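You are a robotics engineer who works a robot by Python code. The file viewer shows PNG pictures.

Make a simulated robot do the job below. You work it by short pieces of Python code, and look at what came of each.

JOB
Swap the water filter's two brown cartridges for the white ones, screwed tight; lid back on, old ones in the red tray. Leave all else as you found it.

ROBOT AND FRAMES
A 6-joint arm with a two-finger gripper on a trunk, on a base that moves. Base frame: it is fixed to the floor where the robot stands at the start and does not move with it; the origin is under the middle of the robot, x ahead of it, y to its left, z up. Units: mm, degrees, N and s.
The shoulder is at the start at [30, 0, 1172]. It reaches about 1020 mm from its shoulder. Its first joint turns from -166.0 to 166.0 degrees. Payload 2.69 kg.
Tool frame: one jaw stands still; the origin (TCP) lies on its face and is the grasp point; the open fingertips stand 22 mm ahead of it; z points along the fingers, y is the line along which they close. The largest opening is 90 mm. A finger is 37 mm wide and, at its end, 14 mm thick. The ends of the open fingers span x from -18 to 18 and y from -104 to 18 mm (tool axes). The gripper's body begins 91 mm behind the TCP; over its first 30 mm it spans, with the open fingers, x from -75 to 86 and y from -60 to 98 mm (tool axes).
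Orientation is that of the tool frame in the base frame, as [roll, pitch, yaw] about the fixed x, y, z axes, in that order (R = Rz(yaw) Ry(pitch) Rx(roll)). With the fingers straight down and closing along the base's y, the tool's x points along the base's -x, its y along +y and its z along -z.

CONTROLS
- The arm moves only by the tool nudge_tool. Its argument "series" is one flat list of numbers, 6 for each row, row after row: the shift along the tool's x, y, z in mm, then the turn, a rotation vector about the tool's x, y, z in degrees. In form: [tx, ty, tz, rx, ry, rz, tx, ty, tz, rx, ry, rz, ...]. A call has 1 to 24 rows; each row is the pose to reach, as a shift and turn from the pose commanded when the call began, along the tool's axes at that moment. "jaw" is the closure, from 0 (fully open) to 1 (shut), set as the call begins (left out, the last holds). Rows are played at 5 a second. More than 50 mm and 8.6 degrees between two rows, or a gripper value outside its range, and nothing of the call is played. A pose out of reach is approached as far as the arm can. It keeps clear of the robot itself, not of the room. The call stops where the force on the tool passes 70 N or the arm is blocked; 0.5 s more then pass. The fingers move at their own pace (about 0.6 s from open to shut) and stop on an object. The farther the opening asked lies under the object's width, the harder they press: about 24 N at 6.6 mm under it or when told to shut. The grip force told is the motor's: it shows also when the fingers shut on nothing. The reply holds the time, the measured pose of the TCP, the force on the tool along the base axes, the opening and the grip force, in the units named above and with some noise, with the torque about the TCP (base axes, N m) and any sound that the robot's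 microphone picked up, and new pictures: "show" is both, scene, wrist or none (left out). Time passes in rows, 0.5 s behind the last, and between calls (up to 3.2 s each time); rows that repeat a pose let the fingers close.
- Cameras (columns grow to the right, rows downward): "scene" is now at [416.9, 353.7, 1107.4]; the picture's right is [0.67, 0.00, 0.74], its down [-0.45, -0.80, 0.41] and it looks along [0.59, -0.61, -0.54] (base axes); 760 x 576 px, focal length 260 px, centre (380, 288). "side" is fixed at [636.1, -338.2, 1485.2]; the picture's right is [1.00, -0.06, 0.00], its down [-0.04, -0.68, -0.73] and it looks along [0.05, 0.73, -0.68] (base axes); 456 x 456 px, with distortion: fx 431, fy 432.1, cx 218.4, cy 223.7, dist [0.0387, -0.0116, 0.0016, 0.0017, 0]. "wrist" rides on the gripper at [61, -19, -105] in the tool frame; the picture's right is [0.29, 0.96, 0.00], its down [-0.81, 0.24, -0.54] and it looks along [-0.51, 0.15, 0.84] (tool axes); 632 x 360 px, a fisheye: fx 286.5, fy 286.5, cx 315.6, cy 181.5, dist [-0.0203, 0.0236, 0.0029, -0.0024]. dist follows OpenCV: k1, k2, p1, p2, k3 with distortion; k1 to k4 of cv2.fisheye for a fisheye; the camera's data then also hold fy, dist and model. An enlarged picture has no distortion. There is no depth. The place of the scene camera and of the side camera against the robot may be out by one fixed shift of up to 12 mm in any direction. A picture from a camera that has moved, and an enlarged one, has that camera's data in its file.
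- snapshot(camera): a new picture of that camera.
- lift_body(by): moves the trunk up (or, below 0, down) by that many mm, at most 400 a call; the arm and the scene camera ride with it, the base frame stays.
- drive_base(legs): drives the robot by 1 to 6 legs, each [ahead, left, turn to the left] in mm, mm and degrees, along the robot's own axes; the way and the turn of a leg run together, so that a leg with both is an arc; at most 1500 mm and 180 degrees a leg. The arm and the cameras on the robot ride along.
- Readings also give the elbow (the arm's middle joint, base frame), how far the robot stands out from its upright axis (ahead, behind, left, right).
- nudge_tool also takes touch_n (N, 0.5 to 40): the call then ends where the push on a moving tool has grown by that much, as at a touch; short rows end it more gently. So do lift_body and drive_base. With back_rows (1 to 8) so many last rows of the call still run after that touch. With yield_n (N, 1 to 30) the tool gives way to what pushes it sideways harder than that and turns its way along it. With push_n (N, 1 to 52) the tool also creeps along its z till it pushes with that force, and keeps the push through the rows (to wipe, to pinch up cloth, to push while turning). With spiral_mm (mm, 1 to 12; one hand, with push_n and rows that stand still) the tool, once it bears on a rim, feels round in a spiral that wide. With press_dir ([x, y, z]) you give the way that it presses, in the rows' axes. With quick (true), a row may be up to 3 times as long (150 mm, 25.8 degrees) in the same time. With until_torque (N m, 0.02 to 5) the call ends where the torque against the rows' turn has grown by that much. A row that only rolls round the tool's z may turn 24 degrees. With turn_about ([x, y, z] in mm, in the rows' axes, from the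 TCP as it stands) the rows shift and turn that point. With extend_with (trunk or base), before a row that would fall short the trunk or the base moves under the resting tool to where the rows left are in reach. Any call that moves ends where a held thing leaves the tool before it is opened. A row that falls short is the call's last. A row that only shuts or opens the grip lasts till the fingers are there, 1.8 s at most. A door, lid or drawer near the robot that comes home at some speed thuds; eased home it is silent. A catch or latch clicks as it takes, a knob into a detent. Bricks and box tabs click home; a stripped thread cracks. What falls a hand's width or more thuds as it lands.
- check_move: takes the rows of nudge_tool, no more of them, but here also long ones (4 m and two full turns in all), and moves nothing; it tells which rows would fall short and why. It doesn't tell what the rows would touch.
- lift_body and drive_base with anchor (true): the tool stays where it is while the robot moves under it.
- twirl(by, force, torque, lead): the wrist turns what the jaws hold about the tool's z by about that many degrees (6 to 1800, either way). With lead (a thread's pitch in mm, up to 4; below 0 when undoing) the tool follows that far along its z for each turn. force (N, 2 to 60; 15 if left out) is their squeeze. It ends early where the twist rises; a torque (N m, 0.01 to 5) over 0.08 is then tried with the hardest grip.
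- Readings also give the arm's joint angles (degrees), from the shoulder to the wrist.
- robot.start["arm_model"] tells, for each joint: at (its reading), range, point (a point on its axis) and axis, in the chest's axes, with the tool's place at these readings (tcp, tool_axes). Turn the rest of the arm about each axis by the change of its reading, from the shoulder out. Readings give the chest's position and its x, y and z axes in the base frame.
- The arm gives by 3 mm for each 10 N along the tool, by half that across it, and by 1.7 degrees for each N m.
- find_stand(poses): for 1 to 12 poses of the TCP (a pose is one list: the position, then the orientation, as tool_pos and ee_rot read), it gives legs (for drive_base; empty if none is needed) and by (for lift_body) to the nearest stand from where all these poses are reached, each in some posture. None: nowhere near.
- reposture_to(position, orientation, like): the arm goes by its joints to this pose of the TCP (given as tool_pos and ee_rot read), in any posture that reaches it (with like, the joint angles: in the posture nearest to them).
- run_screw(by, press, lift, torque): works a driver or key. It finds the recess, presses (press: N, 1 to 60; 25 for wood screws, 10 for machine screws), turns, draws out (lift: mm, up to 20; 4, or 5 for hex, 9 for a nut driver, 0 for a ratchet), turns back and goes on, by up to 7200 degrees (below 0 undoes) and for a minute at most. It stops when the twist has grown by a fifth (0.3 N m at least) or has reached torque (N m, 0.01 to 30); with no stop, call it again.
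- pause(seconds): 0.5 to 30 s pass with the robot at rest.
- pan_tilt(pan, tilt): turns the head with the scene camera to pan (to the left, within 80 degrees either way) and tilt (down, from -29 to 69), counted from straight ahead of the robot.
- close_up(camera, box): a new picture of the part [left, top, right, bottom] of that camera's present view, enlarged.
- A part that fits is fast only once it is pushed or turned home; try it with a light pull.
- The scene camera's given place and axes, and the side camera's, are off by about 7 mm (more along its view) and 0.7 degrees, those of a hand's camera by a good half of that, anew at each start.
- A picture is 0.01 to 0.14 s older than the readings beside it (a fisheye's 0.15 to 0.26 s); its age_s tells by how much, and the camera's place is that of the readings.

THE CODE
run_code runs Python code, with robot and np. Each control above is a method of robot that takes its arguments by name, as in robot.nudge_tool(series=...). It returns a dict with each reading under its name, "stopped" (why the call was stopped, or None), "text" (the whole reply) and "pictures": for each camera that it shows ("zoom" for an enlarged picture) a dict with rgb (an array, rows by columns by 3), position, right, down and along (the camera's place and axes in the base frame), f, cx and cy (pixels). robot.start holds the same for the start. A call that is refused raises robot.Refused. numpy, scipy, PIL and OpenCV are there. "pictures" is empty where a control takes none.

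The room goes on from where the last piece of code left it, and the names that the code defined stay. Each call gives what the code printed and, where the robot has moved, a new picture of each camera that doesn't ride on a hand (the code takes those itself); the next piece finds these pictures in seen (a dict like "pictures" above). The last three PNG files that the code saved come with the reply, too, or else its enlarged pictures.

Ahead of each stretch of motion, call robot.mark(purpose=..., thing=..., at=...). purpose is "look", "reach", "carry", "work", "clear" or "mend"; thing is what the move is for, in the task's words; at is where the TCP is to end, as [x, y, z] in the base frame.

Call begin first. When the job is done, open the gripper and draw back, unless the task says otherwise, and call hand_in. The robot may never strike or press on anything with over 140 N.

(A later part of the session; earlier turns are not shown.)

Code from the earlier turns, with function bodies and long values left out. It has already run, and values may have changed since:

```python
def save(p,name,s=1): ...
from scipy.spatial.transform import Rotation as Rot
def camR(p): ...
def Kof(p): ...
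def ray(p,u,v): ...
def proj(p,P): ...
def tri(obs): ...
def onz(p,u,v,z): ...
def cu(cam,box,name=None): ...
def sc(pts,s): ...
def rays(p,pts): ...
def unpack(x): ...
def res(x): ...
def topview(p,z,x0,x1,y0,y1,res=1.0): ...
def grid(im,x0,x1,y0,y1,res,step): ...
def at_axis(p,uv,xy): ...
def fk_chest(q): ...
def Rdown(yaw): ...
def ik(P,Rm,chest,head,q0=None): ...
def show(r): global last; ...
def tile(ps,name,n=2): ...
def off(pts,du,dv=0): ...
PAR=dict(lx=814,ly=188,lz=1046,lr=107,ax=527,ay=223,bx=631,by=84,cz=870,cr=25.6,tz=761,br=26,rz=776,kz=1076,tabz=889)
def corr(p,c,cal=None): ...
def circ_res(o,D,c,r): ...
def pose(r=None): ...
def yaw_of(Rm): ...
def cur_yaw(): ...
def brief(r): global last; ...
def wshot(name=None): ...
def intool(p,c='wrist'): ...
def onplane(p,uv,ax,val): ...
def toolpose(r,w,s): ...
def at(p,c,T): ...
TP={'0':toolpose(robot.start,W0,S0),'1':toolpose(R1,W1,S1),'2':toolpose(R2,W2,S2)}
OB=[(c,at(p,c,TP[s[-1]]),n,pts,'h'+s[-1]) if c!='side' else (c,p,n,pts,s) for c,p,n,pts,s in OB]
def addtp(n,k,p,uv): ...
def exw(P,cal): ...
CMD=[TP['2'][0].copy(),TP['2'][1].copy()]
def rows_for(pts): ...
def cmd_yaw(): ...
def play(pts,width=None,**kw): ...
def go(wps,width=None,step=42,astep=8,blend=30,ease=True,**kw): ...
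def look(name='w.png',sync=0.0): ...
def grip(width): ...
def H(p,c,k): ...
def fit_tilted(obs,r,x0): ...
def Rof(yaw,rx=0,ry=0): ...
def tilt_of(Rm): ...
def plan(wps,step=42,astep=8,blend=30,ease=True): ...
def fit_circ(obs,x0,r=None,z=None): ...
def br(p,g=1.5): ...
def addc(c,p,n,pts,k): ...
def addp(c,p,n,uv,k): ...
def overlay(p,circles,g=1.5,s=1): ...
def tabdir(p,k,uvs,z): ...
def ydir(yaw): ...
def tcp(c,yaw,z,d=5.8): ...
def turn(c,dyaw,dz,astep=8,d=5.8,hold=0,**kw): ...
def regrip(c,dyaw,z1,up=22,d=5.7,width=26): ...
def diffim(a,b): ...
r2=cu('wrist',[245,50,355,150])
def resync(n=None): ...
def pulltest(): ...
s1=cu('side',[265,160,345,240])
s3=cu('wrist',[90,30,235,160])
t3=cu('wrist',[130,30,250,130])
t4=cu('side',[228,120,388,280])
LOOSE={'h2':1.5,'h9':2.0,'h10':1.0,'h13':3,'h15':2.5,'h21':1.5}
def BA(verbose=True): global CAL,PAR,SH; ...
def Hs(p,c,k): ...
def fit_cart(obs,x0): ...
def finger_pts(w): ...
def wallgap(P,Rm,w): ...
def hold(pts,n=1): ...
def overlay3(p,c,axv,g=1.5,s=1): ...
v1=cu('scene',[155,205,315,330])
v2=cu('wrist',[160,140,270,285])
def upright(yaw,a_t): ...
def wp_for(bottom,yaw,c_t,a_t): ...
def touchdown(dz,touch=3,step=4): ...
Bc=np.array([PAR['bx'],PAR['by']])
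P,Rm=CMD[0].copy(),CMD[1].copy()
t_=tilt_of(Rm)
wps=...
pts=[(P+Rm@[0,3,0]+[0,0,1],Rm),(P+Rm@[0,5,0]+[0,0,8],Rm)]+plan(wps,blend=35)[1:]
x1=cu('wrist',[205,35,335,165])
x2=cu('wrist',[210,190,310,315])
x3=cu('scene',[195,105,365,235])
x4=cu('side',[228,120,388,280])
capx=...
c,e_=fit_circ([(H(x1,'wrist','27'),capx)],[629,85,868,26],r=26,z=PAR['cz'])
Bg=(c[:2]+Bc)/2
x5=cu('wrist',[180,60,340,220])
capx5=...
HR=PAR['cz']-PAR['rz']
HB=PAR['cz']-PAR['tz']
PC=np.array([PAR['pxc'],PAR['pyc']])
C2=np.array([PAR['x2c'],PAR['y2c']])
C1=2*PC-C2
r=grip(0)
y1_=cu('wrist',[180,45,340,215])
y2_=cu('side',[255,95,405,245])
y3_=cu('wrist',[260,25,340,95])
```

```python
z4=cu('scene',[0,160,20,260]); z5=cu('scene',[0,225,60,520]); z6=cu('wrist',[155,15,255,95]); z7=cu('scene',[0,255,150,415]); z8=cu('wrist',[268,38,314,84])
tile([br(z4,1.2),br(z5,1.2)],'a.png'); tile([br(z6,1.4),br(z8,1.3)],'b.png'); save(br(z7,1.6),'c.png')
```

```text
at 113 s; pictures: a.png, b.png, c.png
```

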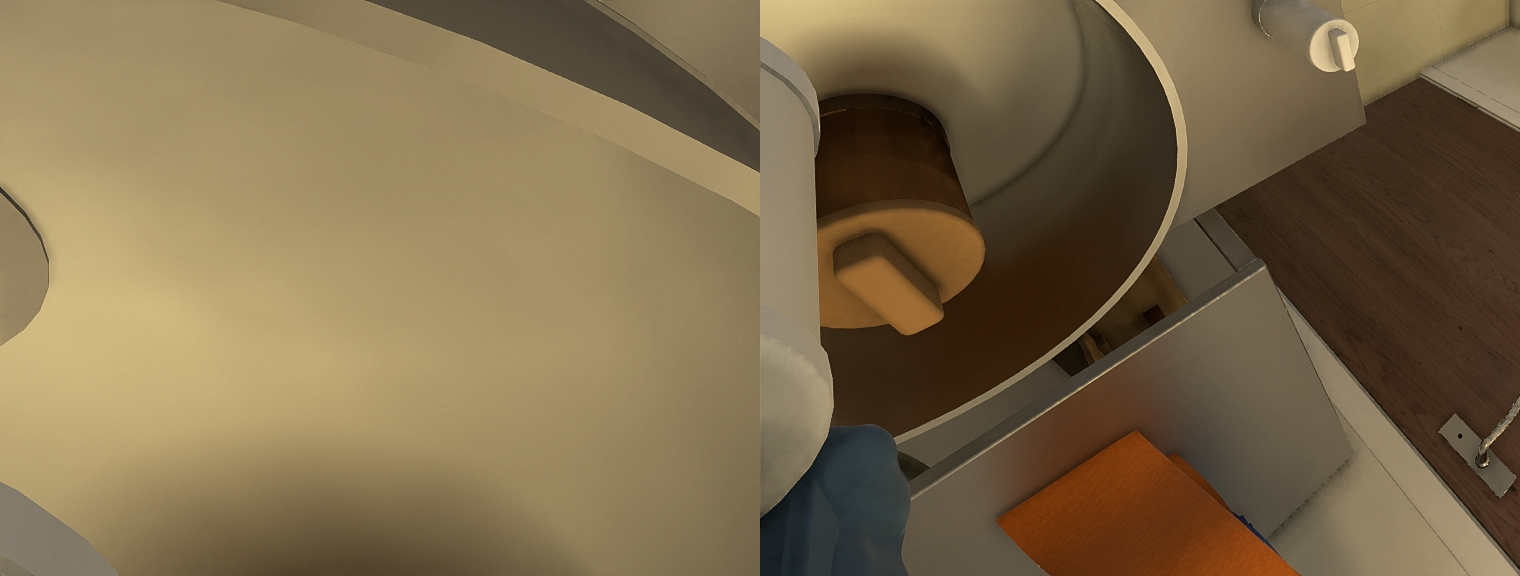

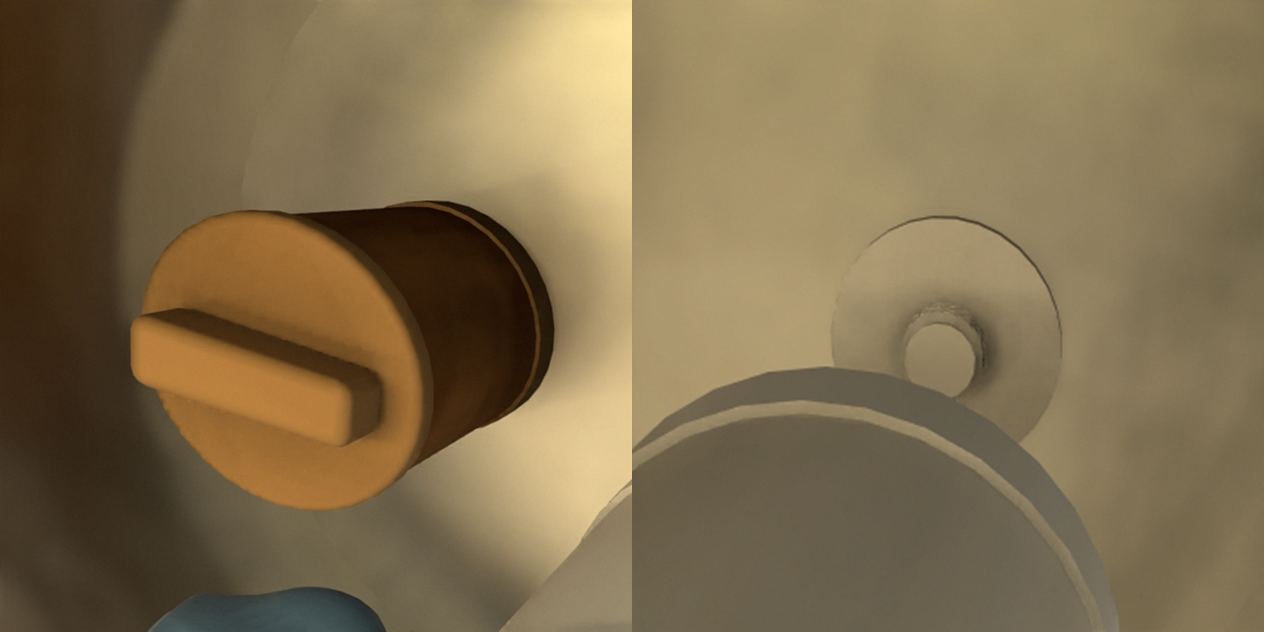

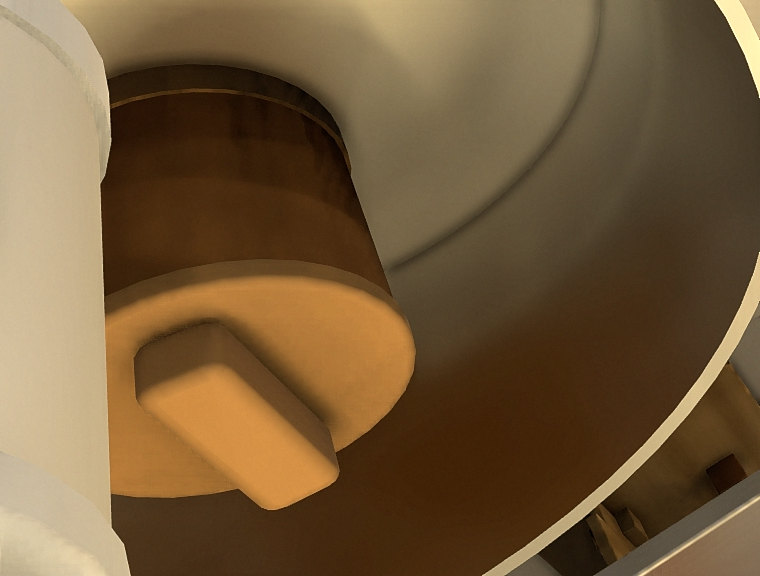

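```python
k='29'; T=TP[k]
ZB=PAR['z1']-HB
wash=off([(832,325),(845,273),(885,232),(940,217),(1000,234),(1043,280),(1061,340),(1052,395),(1030,432)],632)
print('washer',fit_circ([(H(z8,'wrist',k),wash)],[828,141,ZB,16],z=ZB),fit_circ([(H(z8,'wrist',k),wash),(H(z4,'scene',k),[(5,193),(30,220),(48,262),(41,308),(10,341)])],[828,141,ZB,16]))
stud=off([(904,358),(915,333),(939,323),(964,334),(976,361),(966,388)],632)
for h in (6,10,14): print('stud',h,fit_circ([(H(z8,'wrist',k),stud)],[828,141,ZB,5],z=ZB+h))
cap2=[(143,305),(160,258),(200,222),(255,211),(315,229),(370,272),(407,335),(419,400),(408,462),(375,498),(325,510),(265,497),(210,463),(170,415)]
print('C2 top',fit_circ([(H(z6,'wrist',k),cap2)],[805,230,1017,26],r=26),fit_circ([(H(z6,'wrist',k),cap2)],[805,230,1017,26],r=26,z=PAR['z1']))
print('C2 foot',fit_circ([(H(z6,'wrist',k),[(445,201),(490,219),(530,258),(552,310),(549,365)])],[805,230,ZB,26],r=26.1,z=ZB))
print('C2 side',fit_circ([(corr(y2_,'side'),sc([(163,545),(175,512),(205,495),(300,502),(330,519),(341,570),(320,594),(280,604),(230,601),(185,580)],2))],[805,230,1017,26],r=26,z=PAR['z1']))
capw=[(300,276),(225,286),(165,323),(131,385),(128,450),(150,510),(280,600),(340,606),(410,590),(465,548),(495,470),(485,400),(440,335),(375,293)]
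ringw=off([(650,442),(715,413),(800,400),(880,412),(955,444),(1020,494),(1072,560),(1098,620)],632)
botw=off([(670,410),(715,385),(770,371),(830,367),(890,375),(950,397),(1005,431),(1050,477),(1087,533),(1111,595)],632)
obw=[(H(y1_,'wrist',k),0,26,capw),(H(z8,'wrist',k),HR,26.1,ringw),(H(z8,'wrist',k),HB,26.1,botw)]
obs=[(corr(y2_,'side'),HB,26.1,sc([(331,643),(355,675),(400,697),(455,704),(505,694),(538,668)],2)),(corr(y2_,'side'),HR,26.1,sc([(350,606),(390,637),(450,652),(510,645),(545,622)],2)),(corr(y2_,'side'),0,26,sc([(430,194),(405,214),(400,245),(420,277),(465,300),(510,307)],2))]
obc=[(H(z7,'scene',k),HB,26.1,[(62,3),(90,36),(106,70),(111,110)]),(H(z7,'scene',k),HR,26.1,[(15,3),(60,37),(95,80),(108,130)]),(H(z5,'scene',k),0,26,off([(775,338),(810,360),(833,405),(825,445),(795,485),(768,511)],760))]
for n,o in (('wrist',obw),('side',obs),('wrist+side',obw+obs),('all',obw+obs+obc)):
    x,e_=fit_cart(o,[828,141,1172,0,0]); a=Rot.from_rotvec(np.radians([x[3],x[4],0])).as_matrix()[:,2]
    print(n,x,e_,'foot',x[:3]-HB*a,'in tool',T[1].T@(x[:3]-T[0]),T[1].T@(x[:3]-HB*a-T[0]))
```

```text
washer (array([830.78, 143.89, 906.38,  17.04]), 0.09) (array([827.64, 143.6 , 887.15,  17.82]), 0.14)
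stud 6 (array([829.35, 143.59, 912.38,   5.19]), 0.05)
stud 10 (array([830.06, 143.64, 916.38,   5.14]), 0.05)
stud 14 (array([830.77, 143.7 , 920.38,   5.08]), 0.05)
C2 top (array([ 806.86,  233.35, 1015.26,   26.  ]), 0.27) (array([ 807.46,  232.77, 1017.15,   26.  ]), 0.32)
C2 foot (array([807.79, 233.36, 906.38,  26.1 ]), 0.12)
C2 side (array([ 806.22,  232.6 , 1017.15,   26.  ]), 0.29)
wrist [ 827.27  140.42 1171.6    -0.01   -0.22] 0.18 foot [ 827.69  140.4  1060.83] in tool [ -1.25 -25.63   1.58] [ -0.97 -25.34 112.35]
side [ 828.33  144.5  1169.13   -0.22   -0.43] 0.37 foot [ 829.17  144.08 1058.37] in tool [  0.84 -29.28   4.06] [  1.42 -28.5  114.83]
wrist+side [ 827.3   140.42 1172.      0.12   -0.24] 0.32 foot [ 827.77  140.65 1061.23] in tool [ -1.22 -25.61   1.19] [ -0.83 -25.56 111.96]
all [ 826.66  140.43 1171.29   -0.01   -0.09] 1.0 foot [ 826.84  140.41 1060.52] in tool [ -1.84 -25.79   1.89] [ -1.78 -25.57 112.66]
at 113 s; pictures: none, as the robot has not moved
```

```python
s1b=cu('side',[265,160,345,240]); t4b=cu('side',[228,120,388,280])
tile([diffim(s1,s1b),diffim(t4,t4b),diffim(x4,t4b)],'a.png',3)
cs3=off([(790,325),(800,282),(835,249),(895,236),(955,252),(1015,293),(1065,355),(1092,430),(1085,480),(1050,513),(1000,523),(940,512),(885,485)],632)
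print('C2 top 20',fit_circ([(H(s3,'wrist','20'),cs3)],[805,230,1017,26],r=26),fit_circ([(H(s3,'wrist','20'),cs3)],[805,230,1017,26],r=26,z=PAR['z1']))
print('C2 foot 20',fit_circ([(H(s3,'wrist','20'),off([(1145,203),(1185,218),(1218,252),(1239,300),(1234,345)],632))],[805,230,ZB,26],r=26.1,z=ZB))
print('C1 foot 19',fit_circ([(H(r2,'wrist','19'),[(200,195),(235,162),(280,140),(325,134),(375,142),(425,172),(465,220),(484,265)])],[828,143,ZB,26],r=26.1,z=ZB+2.6))
print('C2 top 21',fit_circ([(H(t3,'wrist','21'),[o for o in OB if o[2]=='cap2c' and o[0]=='wrist'][0][3])],[805,230,1017,26],r=26))
print(SH['side0'])
print('C2 scene 29',fit_circ([(H(z7,'scene','29'),[(115,314),(180,286),(260,275),(340,283),(395,311),(415,355),(398,402),(355,441),(220,491),(150,497)])],[805,230,1017,26],r=26,z=PAR['z1']))
tile([br(v1),br(v2)],'b.png')
```

```text
C2 top 20 (array([ 806.94,  232.55, 1018.26,   26.  ]), 0.35) (array([ 806.34,  233.  , 1017.15,   26.  ]), 0.39)
C2 foot 20 (array([806.14, 233.51, 906.38,  26.1 ]), 0.19)
C1 foot 19 (array([828.14, 143.15, 908.98,  26.1 ]), 0.11)
C2 top 21 (array([ 806.02,  232.43, 1020.49,   26.  ]), 0.48)
[-0.06 -0.12 -0.25 -0.08 -0.01  0.03]
C2 scene 29 (array([ 803.36,  228.16, 1017.15,   26.  ]), 0.35)
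at 113 s; pictures: a.png, b.png
```

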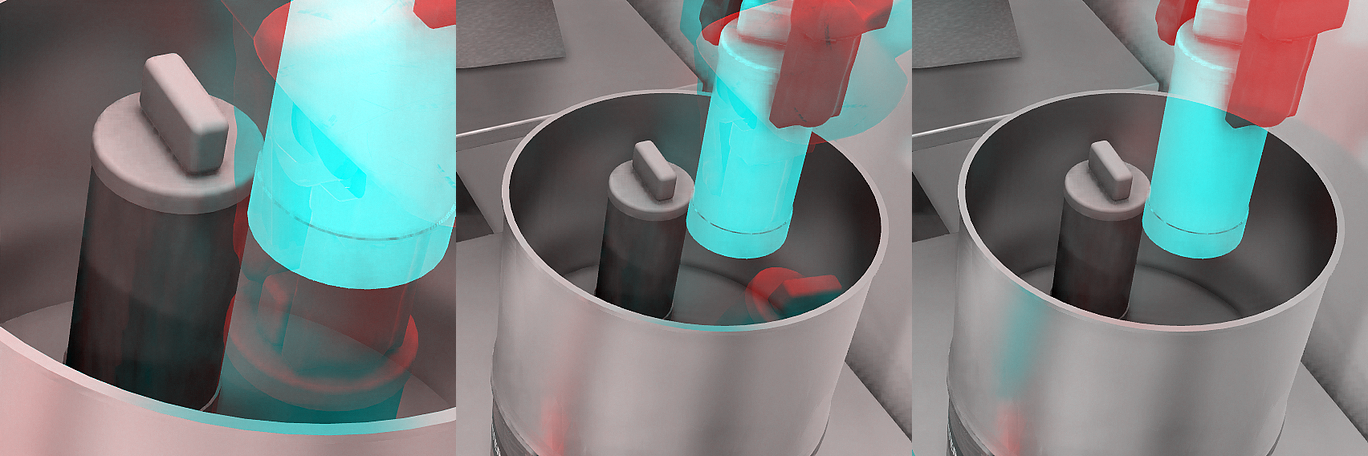

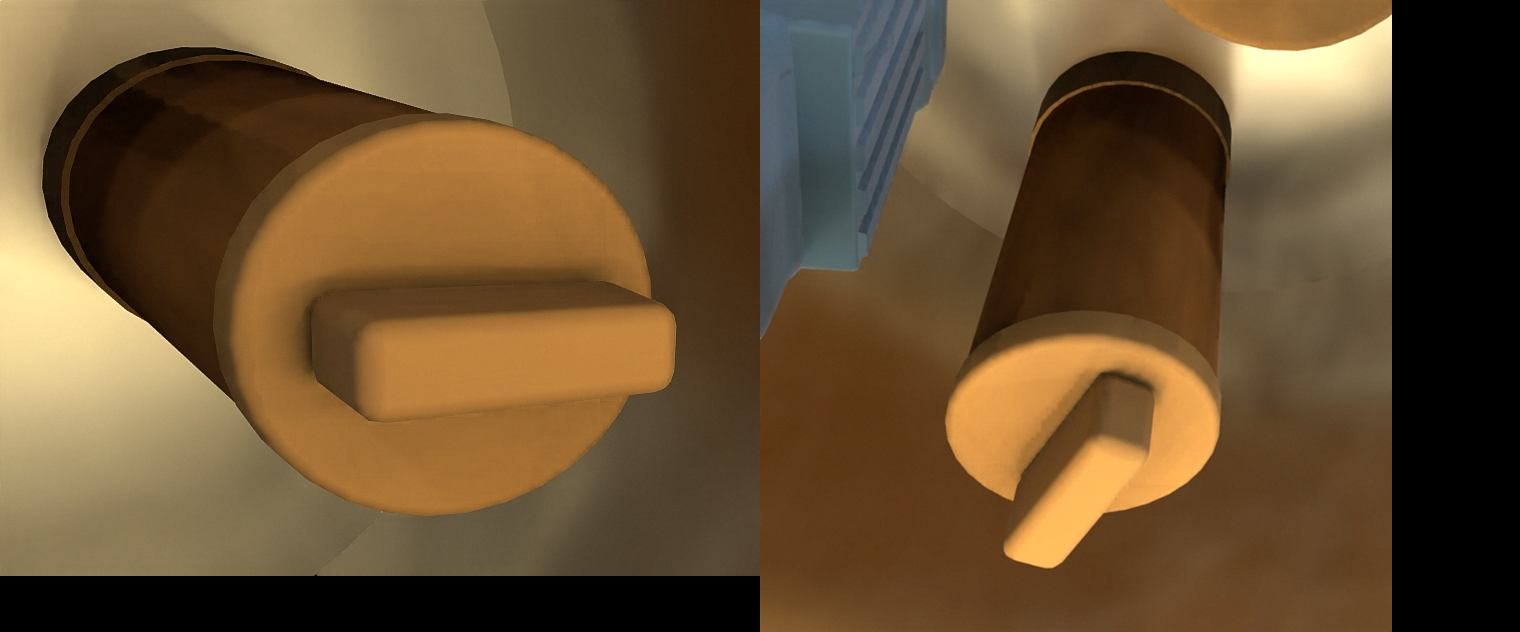

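```python
FOOT=np.array([-.95,-25.45,112.3]); CAPT=np.array([-1.25,-25.6,1.5])
def tcp_for(foot,yaw): return (*(np.array(foot)-Rdown(yaw)@FOOT),yaw)
play(hold(plan([tcp_for((828.6,143.6,1010),195),tcp_for((828.6,143.6,927),195)],step=30),2))
k,W30,S30=look(sync=.5); aa1=cu('wrist',[90,30,235,160]); aa2=cu('wrist',[180,45,340,215]); aa3=cu('side',[265,160,345,240])
tile([br(aa1),diffim(y1_,aa2)],'a.png'); save(br(aa3),'b.png',2)
```

```text
{'stopped': None, 'time': 114.4, 'tool_pos': [835.1, 119.2, 1038.9], 'ee_rot': [-179.9, 0.0, 15.2], 'contact_force': [0.3, -0.6, -2.0], 'mean force': [0.11, 0.0, -2.36], 'wrist_torque': [-0.04, -0.01, 0.02], 'grip_width': 50.5, 'finger_force': 24.1, 'joint angles': [-26.6, 50.2, 0.0, 81.7, 0.0, 47.9, -168.4], "joints allow a turn about the tool's z of": [340.0, 0.0]} yaw 195.2
shot 30 pose [ 836.03  119.71 1038.44] minus cmd [-0.08  0.45 -0.86] [0.06 0.   0.21]
at 114 s; pictures: scene, side, w.png, a.png, b.png
```

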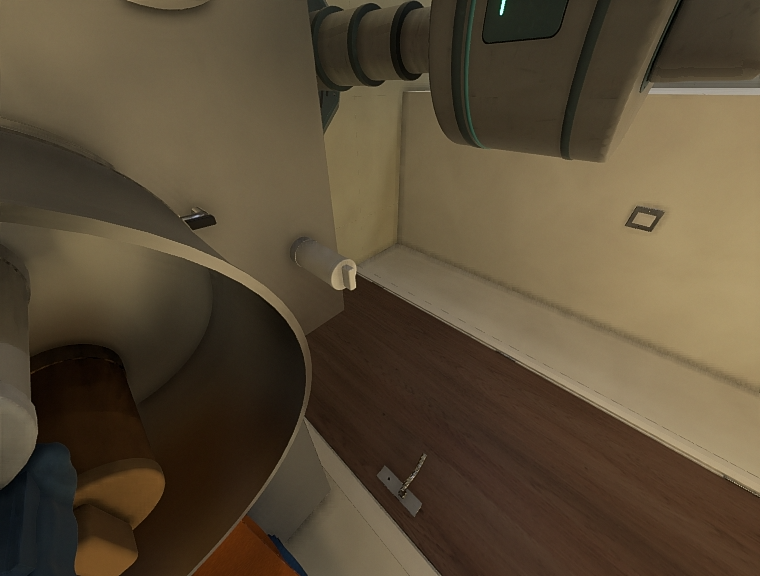

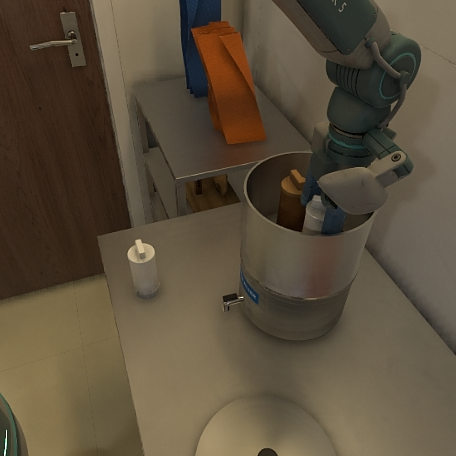

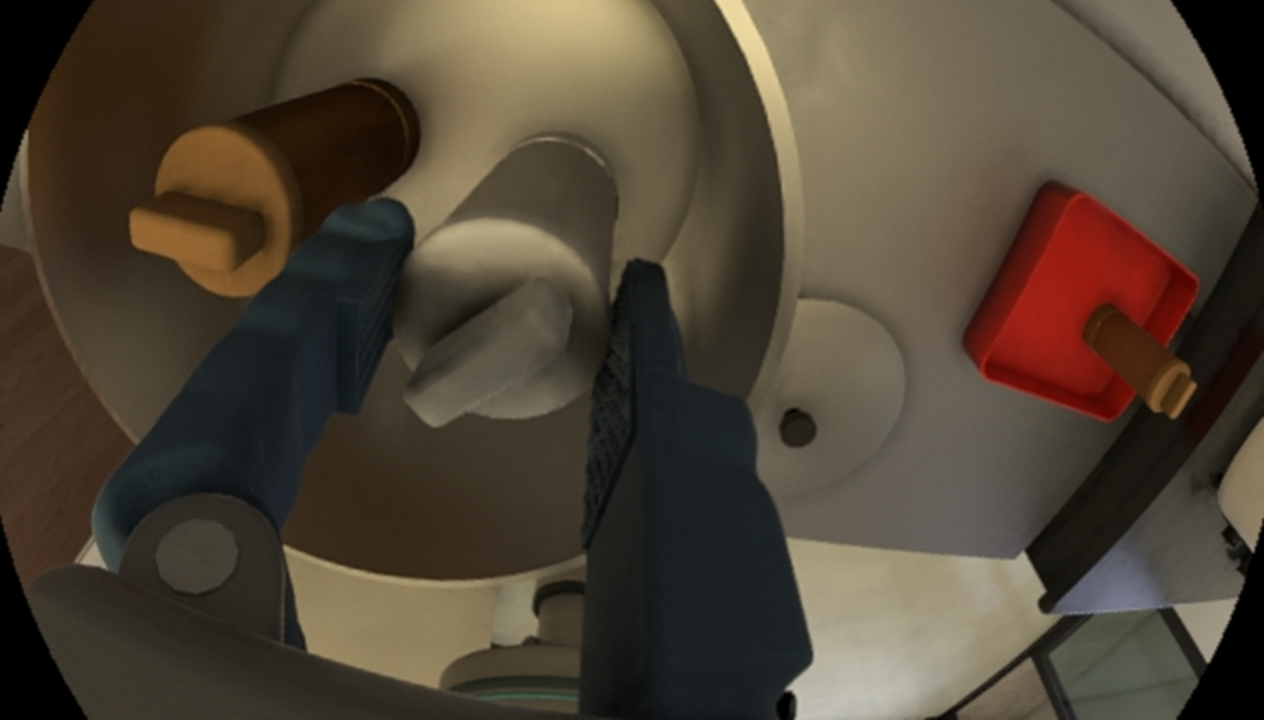

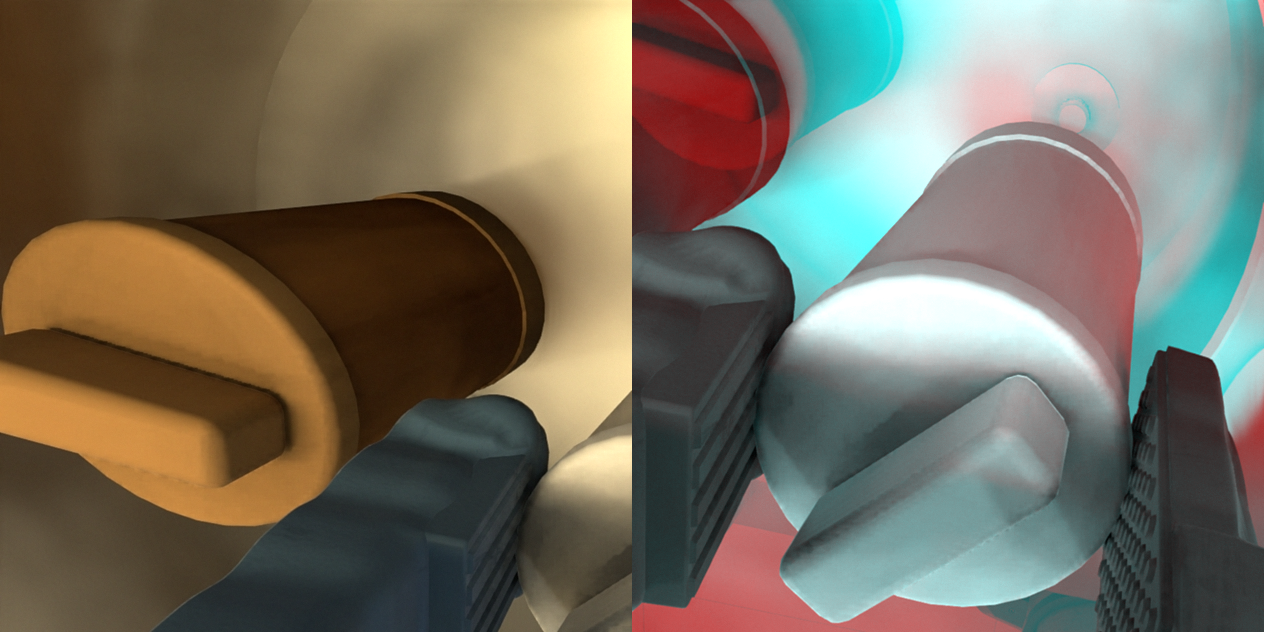

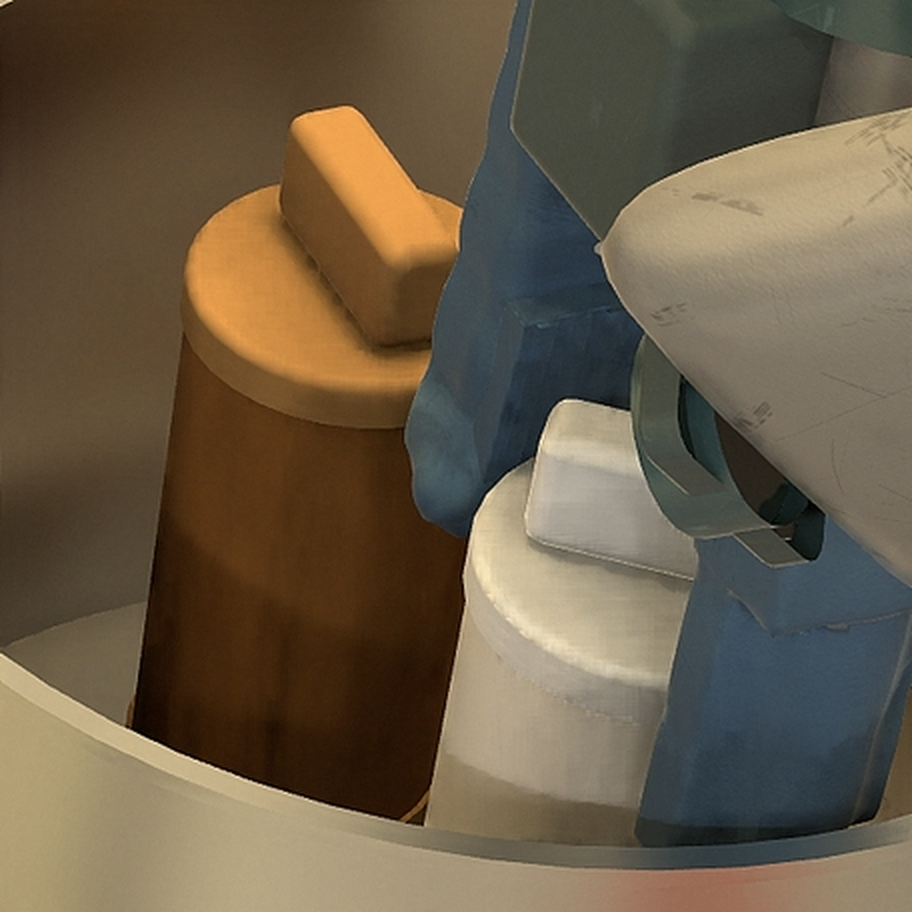

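```python
c,e_=fit_circ([(H(aa1,'wrist','30'),[(435,192),(480,210),(520,248),(542,295),(540,335)])],[805,230,ZB,26],r=26.1,z=ZB); T=TP['30']; f=T[0]+T[1]@FOOT; print(c,e_,f,f[:2]-c[:2])
assert np.linalg.norm(f[:2]-c[:2]-[22.5,-89.9])<1.5
r=touchdown(20,touch=3,step=2)
print('foot',CMD[0]+CMD[1]@FOOT,ZB)
k,W31,S31=look(); ab=cu('wrist',[180,45,340,215]); save(diffim(aa2,ab),'a.png')
```

```text
[805.23 232.55 906.38  26.1 ] 0.27 [828.43 144.13 926.17] [ 23.19 -88.42]
Traceback (most recent call last):
  File "code58", line 3, in <module>
    assert np.linalg.norm(f[:2]-c[:2]-[22.5,-89.9])<1.5
           ^^^^^^^^^^^^^^^^^^^^^^^^^^^^^^^^^^^^^^^^^^^^
AssertionError
at 114 s; pictures: none, as the robot has not moved
```

```python
def touchdown(dz,touch=3,step=4,dxy=(0,0)):
    P,Rm=CMD[0]+[*dxy,0],CMD[1].copy(); n=int(np.ceil(dz/step))
    r=play([(P-[0,0,dz*i/n],Rm) for i in range(1,n+1)],touch_n=touch)
    if r['stopped'] and "row's line" in r['stopped']:
        T=resync(); CMD[:]=[np.r_[P[:2],T[0][2]],Rm]
    return r
r=touchdown(20,touch=3,step=2,dxy=(-.1,-.9))
print('foot',CMD[0]+CMD[1]@FOOT,ZB)
k,W31,S31=look(); ab=cu('wrist',[180,45,340,215]); ac=cu('side',[265,160,345,240]); tile([diffim(aa2,ab),br(ac)],'a.png')
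```

```text
{'stopped': "stopped in row 10: the force on the tool changed by as much as was asked; the commanded pose now lies on the row's line, as far along as the tool got", 'time': 116.8, 'tool_pos': [836.9, 120.1, 1023.6], 'ee_rot': [-179.8, 0.1, 15.2], 'contact_force': [-0.3, -2.1, -2.5], 'wrist_torque': [0.08, -0.01, 0.04], 'grip_width': 50.5, 'finger_force': 24.5, 'joint angles': [-26.4, 51.4, 0.0, 81.9, 0.2, 46.4, -168.8], "joints allow a turn about the tool's z of": [340.0, 0.0], 'stopped in row 10': "the force on the tool changed by as much as was asked; the commanded pose now lies on the row's line, as far along as the tool got"} yaw 195.2
foot [828.41 142.97 911.21] 906.3808584839776
shot 31 pose [ 835.92  118.89 1023.5 ] minus cmd [-0.04  0.3   0.  ] [0.18 0.06 0.14]
at 117 s; pictures: scene, side, w.png, a.png
```

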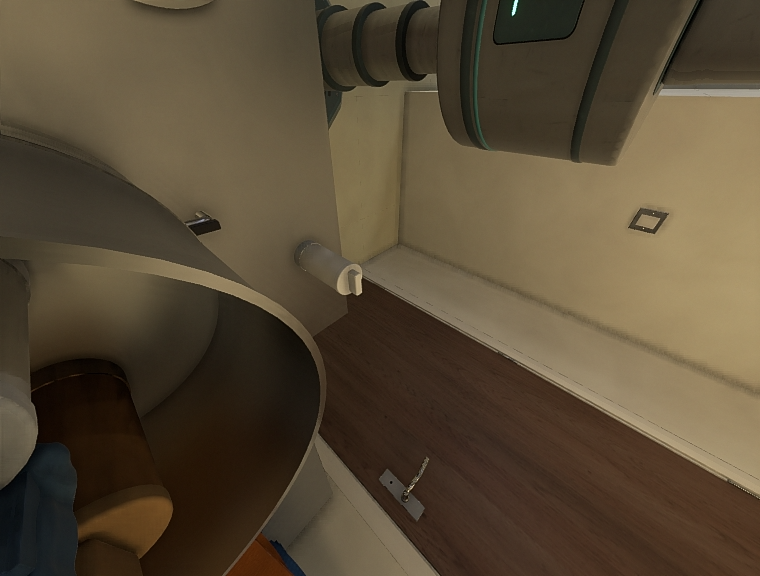

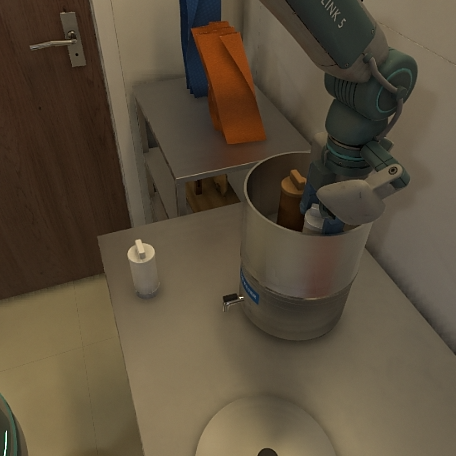

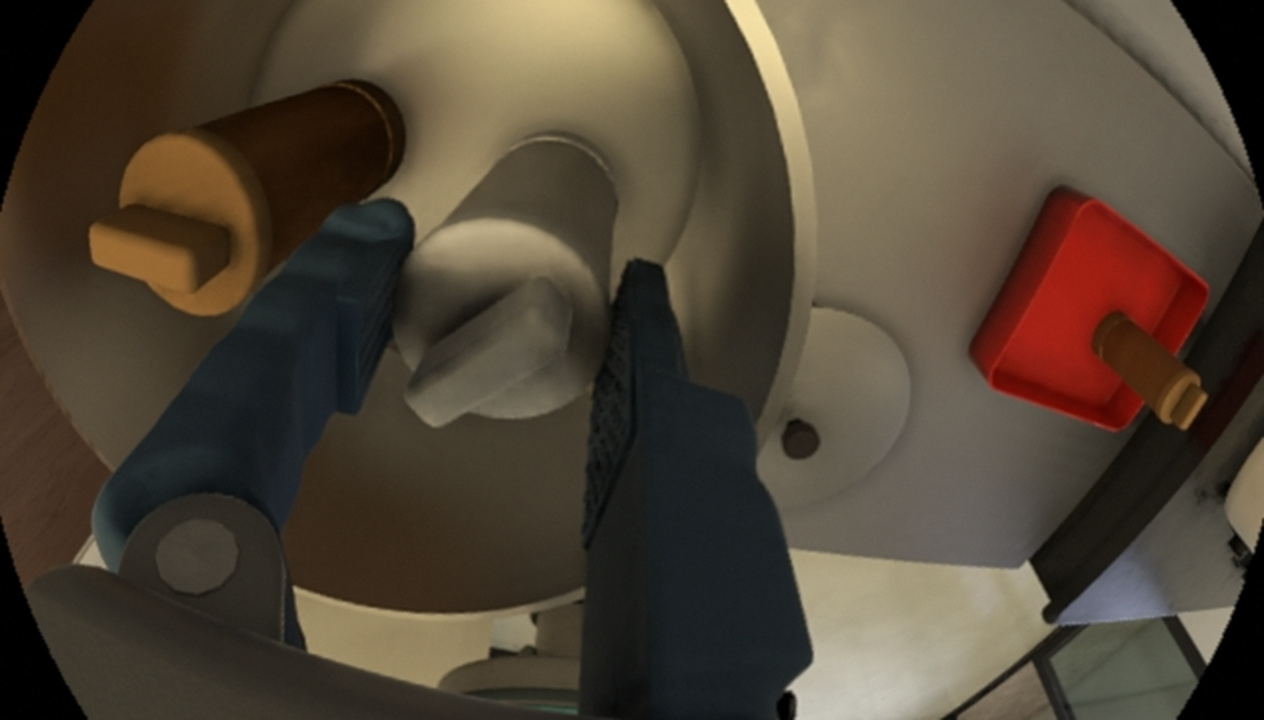

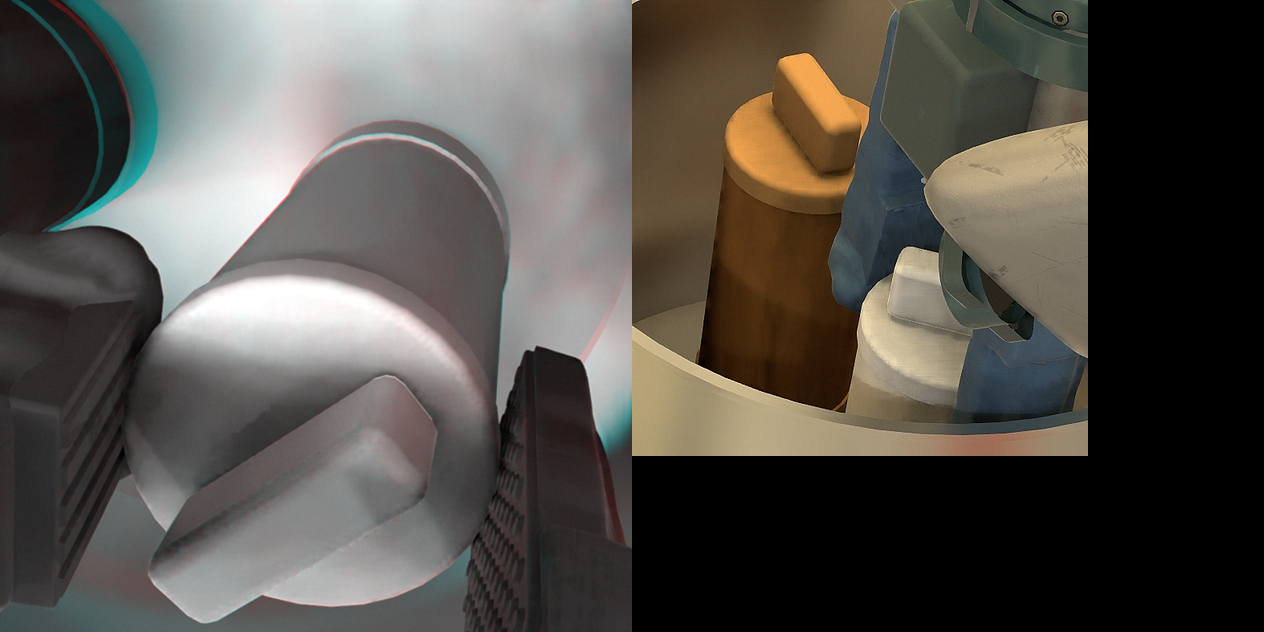

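```python
def spin(dyaw,dz,piv,astep=15,dz0=0.0,dxy=(0,0),nhold=0,ease=True,**kw):
    """turn about the vertical through the tool point piv; dz0 and dxy are taken up in the first rows, dz along the way"""
    P0,R0=CMD; piv=np.array(piv,float); n=1
    while True:
        w=np.minimum(1,np.minimum(.4*(np.arange(n)+1),.4*(n-np.arange(n)))) if ease else np.ones(n)
        if w.sum()*astep>=abs(dyaw): break
        n+=1
    fs=np.cumsum(w)/w.sum(); A0=P0+R0@piv; rows=[]
    for i,f in enumerate(fs):
        g=min(1,(i+1)/2); d=np.array([dxy[0]*g,dxy[1]*g,dz0*g+dz*f]); rows+=list(R0.T@d)+[0,0,-dyaw*f]
    rows+=rows[-6:]*nhold
    if astep>8.5: kw['quick']=True
    y0=cur_yaw()
    r=brief(robot.nudge_tool(series=[float(v) for v in rows],turn_about=[float(v) for v in piv],**kw))
    f=1.0
    if r['stopped']: f=(cur_yaw()-y0)/dyaw
    Rn=R0@Rot.from_rotvec([0,0,-np.radians(dyaw*f)]).as_matrix(); CMD[:]=[A0+[dxy[0],dxy[1],dz0+dz*f]-Rn@piv,Rn]
    if r['stopped'] and 'measured' in r['stopped']: CMD[:]=resync()
    T=resync(); print('   axis by readings',T[0]+T[1]@piv,'commanded',CMD[0]+CMD[1]@piv)
    return r
PIV=[-1.1,-25.6,0]
robot.mark(purpose='work',thing='white cartridge',at=list(tcp((828.4,143),-138,1021,25.6)[:3]))
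r=spin(-120,-.5,PIV,astep=8.4,dz0=-1.8,until_torque=.4)
k,W32,S32=look()
```

```text
{'stopped': None, 'time': 120.3, 'tool_pos': [802.8, 149.1, 1023.9], 'ee_rot': [-179.8, -0.2, -105.0], 'contact_force': [0.0, -1.4, 1.3], 'wrist_torque': [0.0, -0.04, -0.04], 'grip_width': 50.5, 'finger_force': 23.8, 'joint angles': [-30.3, 49.9, 0.0, 85.3, -0.3, 44.5, -44.3], "joints allow a turn about the tool's z of": [210.0, -120.0]} yaw 75.0
   axis by readings [ 828.42  143.13 1023.48] commanded [ 828.23  143.02 1021.21]
shot 32 pose [ 803.41  148.67 1023.38] minus cmd [0.2  0.14 2.16] [-0.21 -0.2  -0.06]
at 120 s; pictures: scene, side, w.png
```

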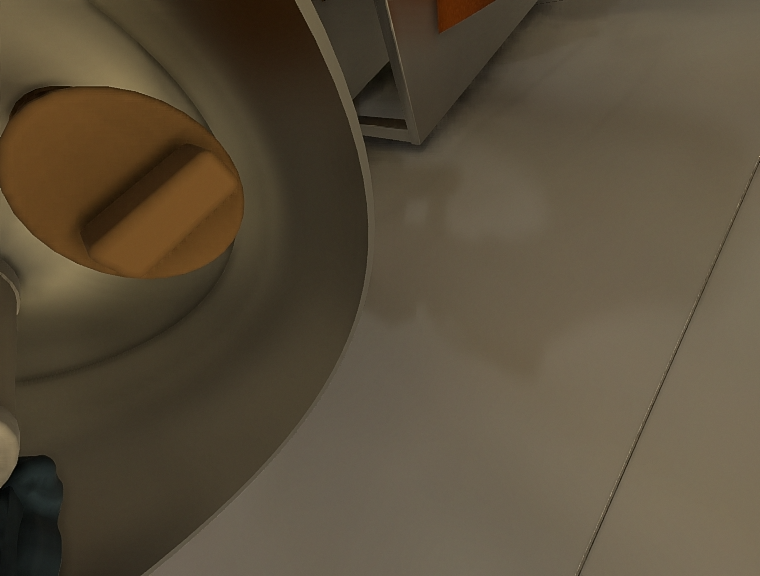

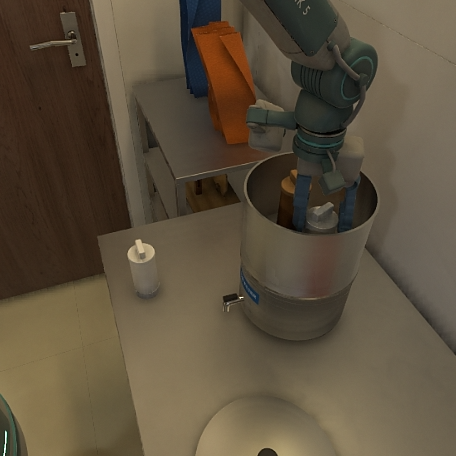

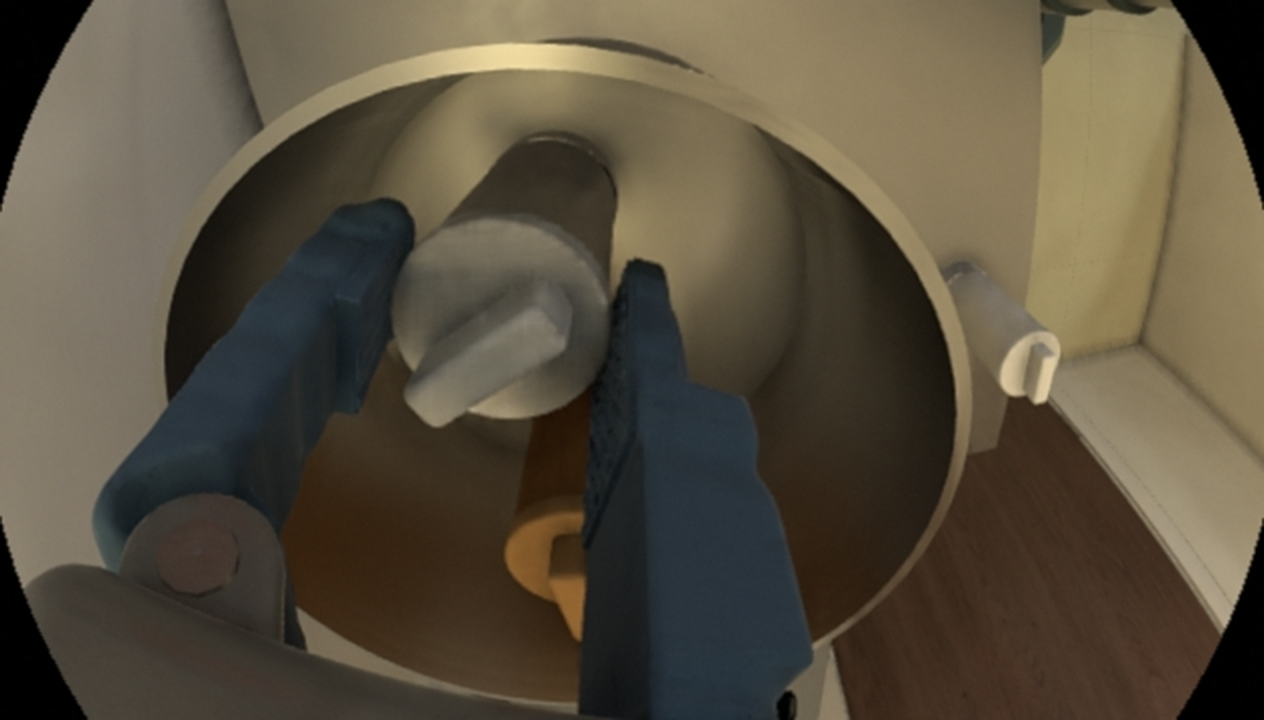

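```python
r=spin(-212,-.9,PIV,astep=14,dz0=-.7,until_torque=.4)
k,W33,S33=look()
```

```text
{'stopped': None, 'time': 124.5, 'tool_pos': [847.1, 124.5, 1022.1], 'ee_rot': [-179.8, -0.3, 43.3], 'contact_force': [-1.9, -3.7, 4.2], 'wrist_torque': [0.08, -0.02, 0.17], 'grip_width': 50.5, 'finger_force': 23.9, 'joint angles': [-26.4, 53.2, 0.0, 78.6, 0.3, 47.9, 163.1], "joints allow a turn about the tool's z of": [0.0, -330.0]} yaw -136.7
   axis by readings [ 828.51  142.63 1021.81] commanded [ 828.23  143.02 1019.61]
shot 33 pose [ 846.88  124.77 1021.73] minus cmd [ 0.35 -0.3   2.13] [ 0.35 -0.1   0.26]
at 124 s; pictures: scene, side, w.png
```

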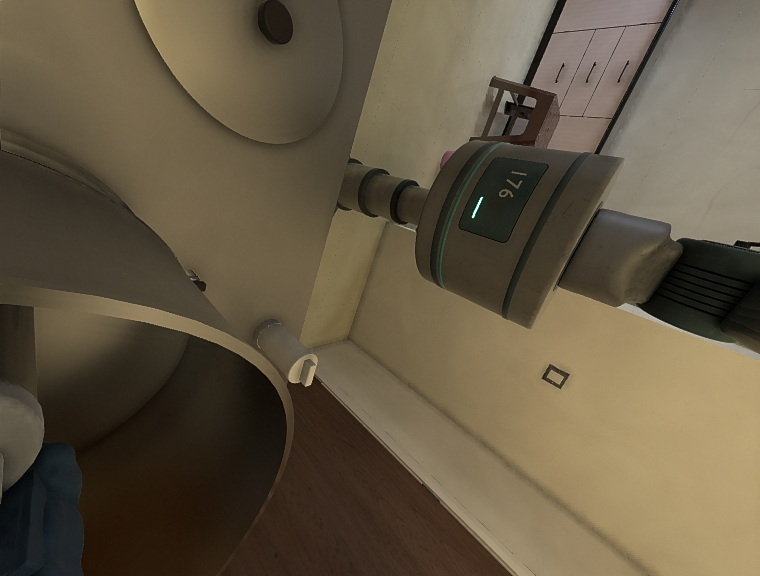

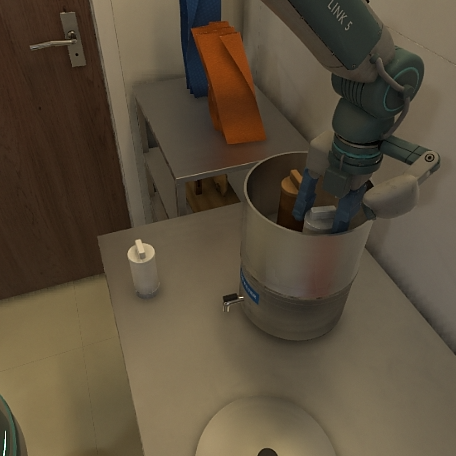

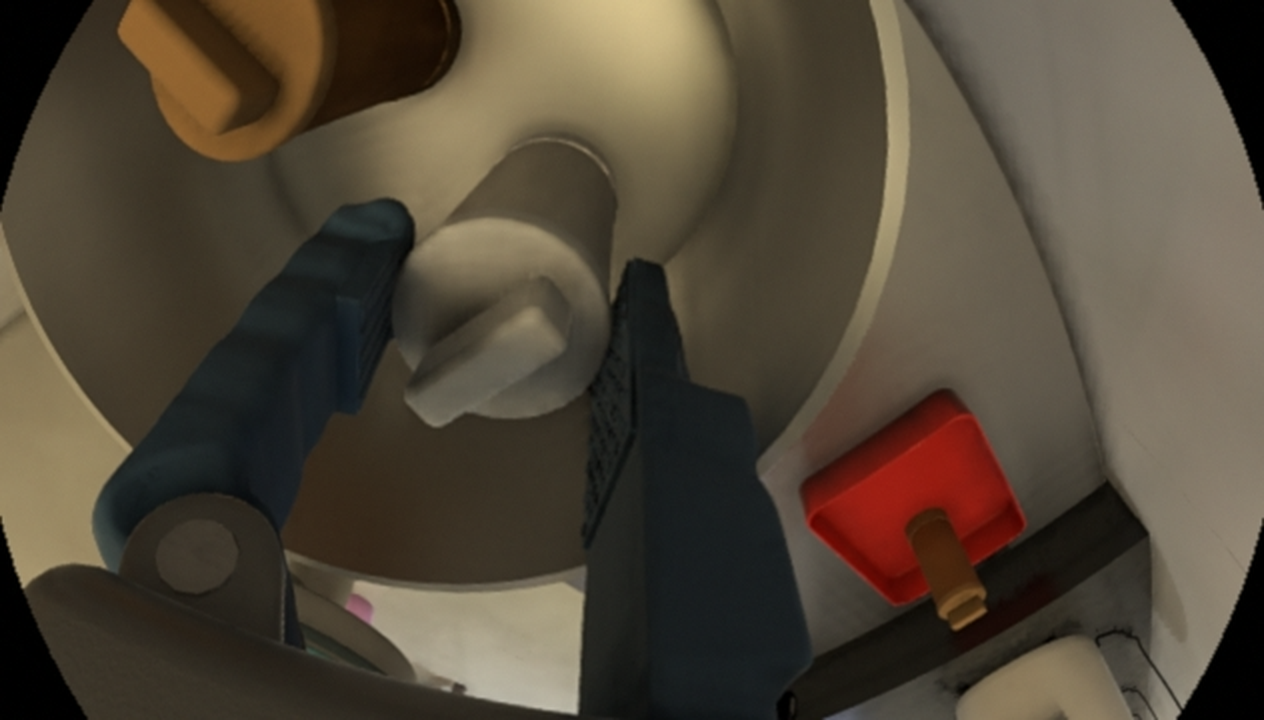

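```python
def swingback(dyaw,dz,piv,gap=3.5,astep=21,dxy=(0,0)):
    """open a little, circle round the cartridge by dyaw and shut again"""
    P0,R0=CMD; piv=np.array(piv,float); p2=piv+[0,-gap,0]; A=P0+R0@piv+[dxy[0],dxy[1],dz]; B0=P0+R0@p2; n=1
    while True:
        w=np.minimum(1,np.minimum(.35*(np.arange(n)+1),.35*(n-np.arange(n))))
        if w.sum()*astep>=abs(dyaw): break
        n+=1
    rows=[0]*6+list(R0.T@(A-B0))+[0,0,0]
    for f in np.cumsum(w)/w.sum(): rows+=list(R0.T@(A-B0))+[0,0,-dyaw*f]
    Rn=R0@Rot.from_rotvec([0,0,-np.radians(dyaw)]).as_matrix()
    rows+=list(R0.T@(A+Rn@[0,-gap,0]-B0))+[0,0,-dyaw]
    r=brief(robot.nudge_tool(series=[float(v) for v in rows],turn_about=[float(v) for v in p2],quick=True,jaw=1-58.5/90))
    assert not r['stopped']
    CMD[:]=[A-Rn@piv,Rn]
    T=resync(); print('   open: axis by readings',T[0]+T[1]@piv,'commanded',A)
    r=grip(0); assert 49<r['grip_width']<53
    return r
swingback(331,2.0,PIV)
r=spin(-331,-1.4,PIV,astep=16,dz0=-.5,until_torque=.4)
k,W34,S34=look(); ad=cu('side',[228,120,388,280]); save(diffim(t4b,ad),'a.png',2)
```

```text
{'stopped': None, 'time': 130.5, 'tool_pos': [835.8, 119.6, 1021.5], 'ee_rot': [179.9, 0.2, 13.9], 'contact_force': [0.8, -2.1, -0.5], 'wrist_torque': [-0.03, -0.02, -0.03], 'grip_width': 58.3, 'finger_force': 0.0, 'joint angles': [-26.4, 51.8, 0.0, 81.5, -0.1, 46.7, -167.1], "joints allow a turn about the tool's z of": [340.0, 0.0]} yaw 193.9
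   open: axis by readings [ 829.33  143.41 1021.55] commanded [ 828.23  143.02 1021.61]
{'stopped': None, 'time': 131.6, 'tool_pos': [835.8, 118.2, 1022.3], 'ee_rot': [179.8, -0.1, 13.9], 'contact_force': [0.4, -3.1, -0.5], 'mean force': [0.66, -2.68, -0.09], 'wrist_torque': [0.04, -0.06, 0.03], 'grip_width': 50.0, 'finger_force': 24.0, 'joint angles': [-26.5, 51.6, 0.0, 81.9, -0.3, 46.3, -166.9], "joints allow a turn about the tool's z of": [340.0, 0.0]} yaw 193.9
{'stopped': None, 'time': 136.5, 'tool_pos': [846.9, 125.0, 1021.0], 'ee_rot': [179.8, -0.2, 43.0], 'contact_force': [0.1, -2.4, 0.8], 'wrist_torque': [-0.01, -0.02, 0.01], 'grip_width': 50.0, 'finger_force': 24.0, 'joint angles': [-26.6, 53.1, 0.0, 78.9, -0.2, 47.6, 163.9], "joints allow a turn about the tool's z of": [0.0, -330.0]} yaw -137.0
   axis by readings [ 828.59  143.12 1020.79] commanded [ 828.23  143.02 1019.71]
shot 34 pose [ 846.87  125.16 1020.87] minus cmd [0.34 0.09 1.16] [ 0.02 -0.28 -0.06]
at 137 s; pictures: scene, side, w.png, a.png
```

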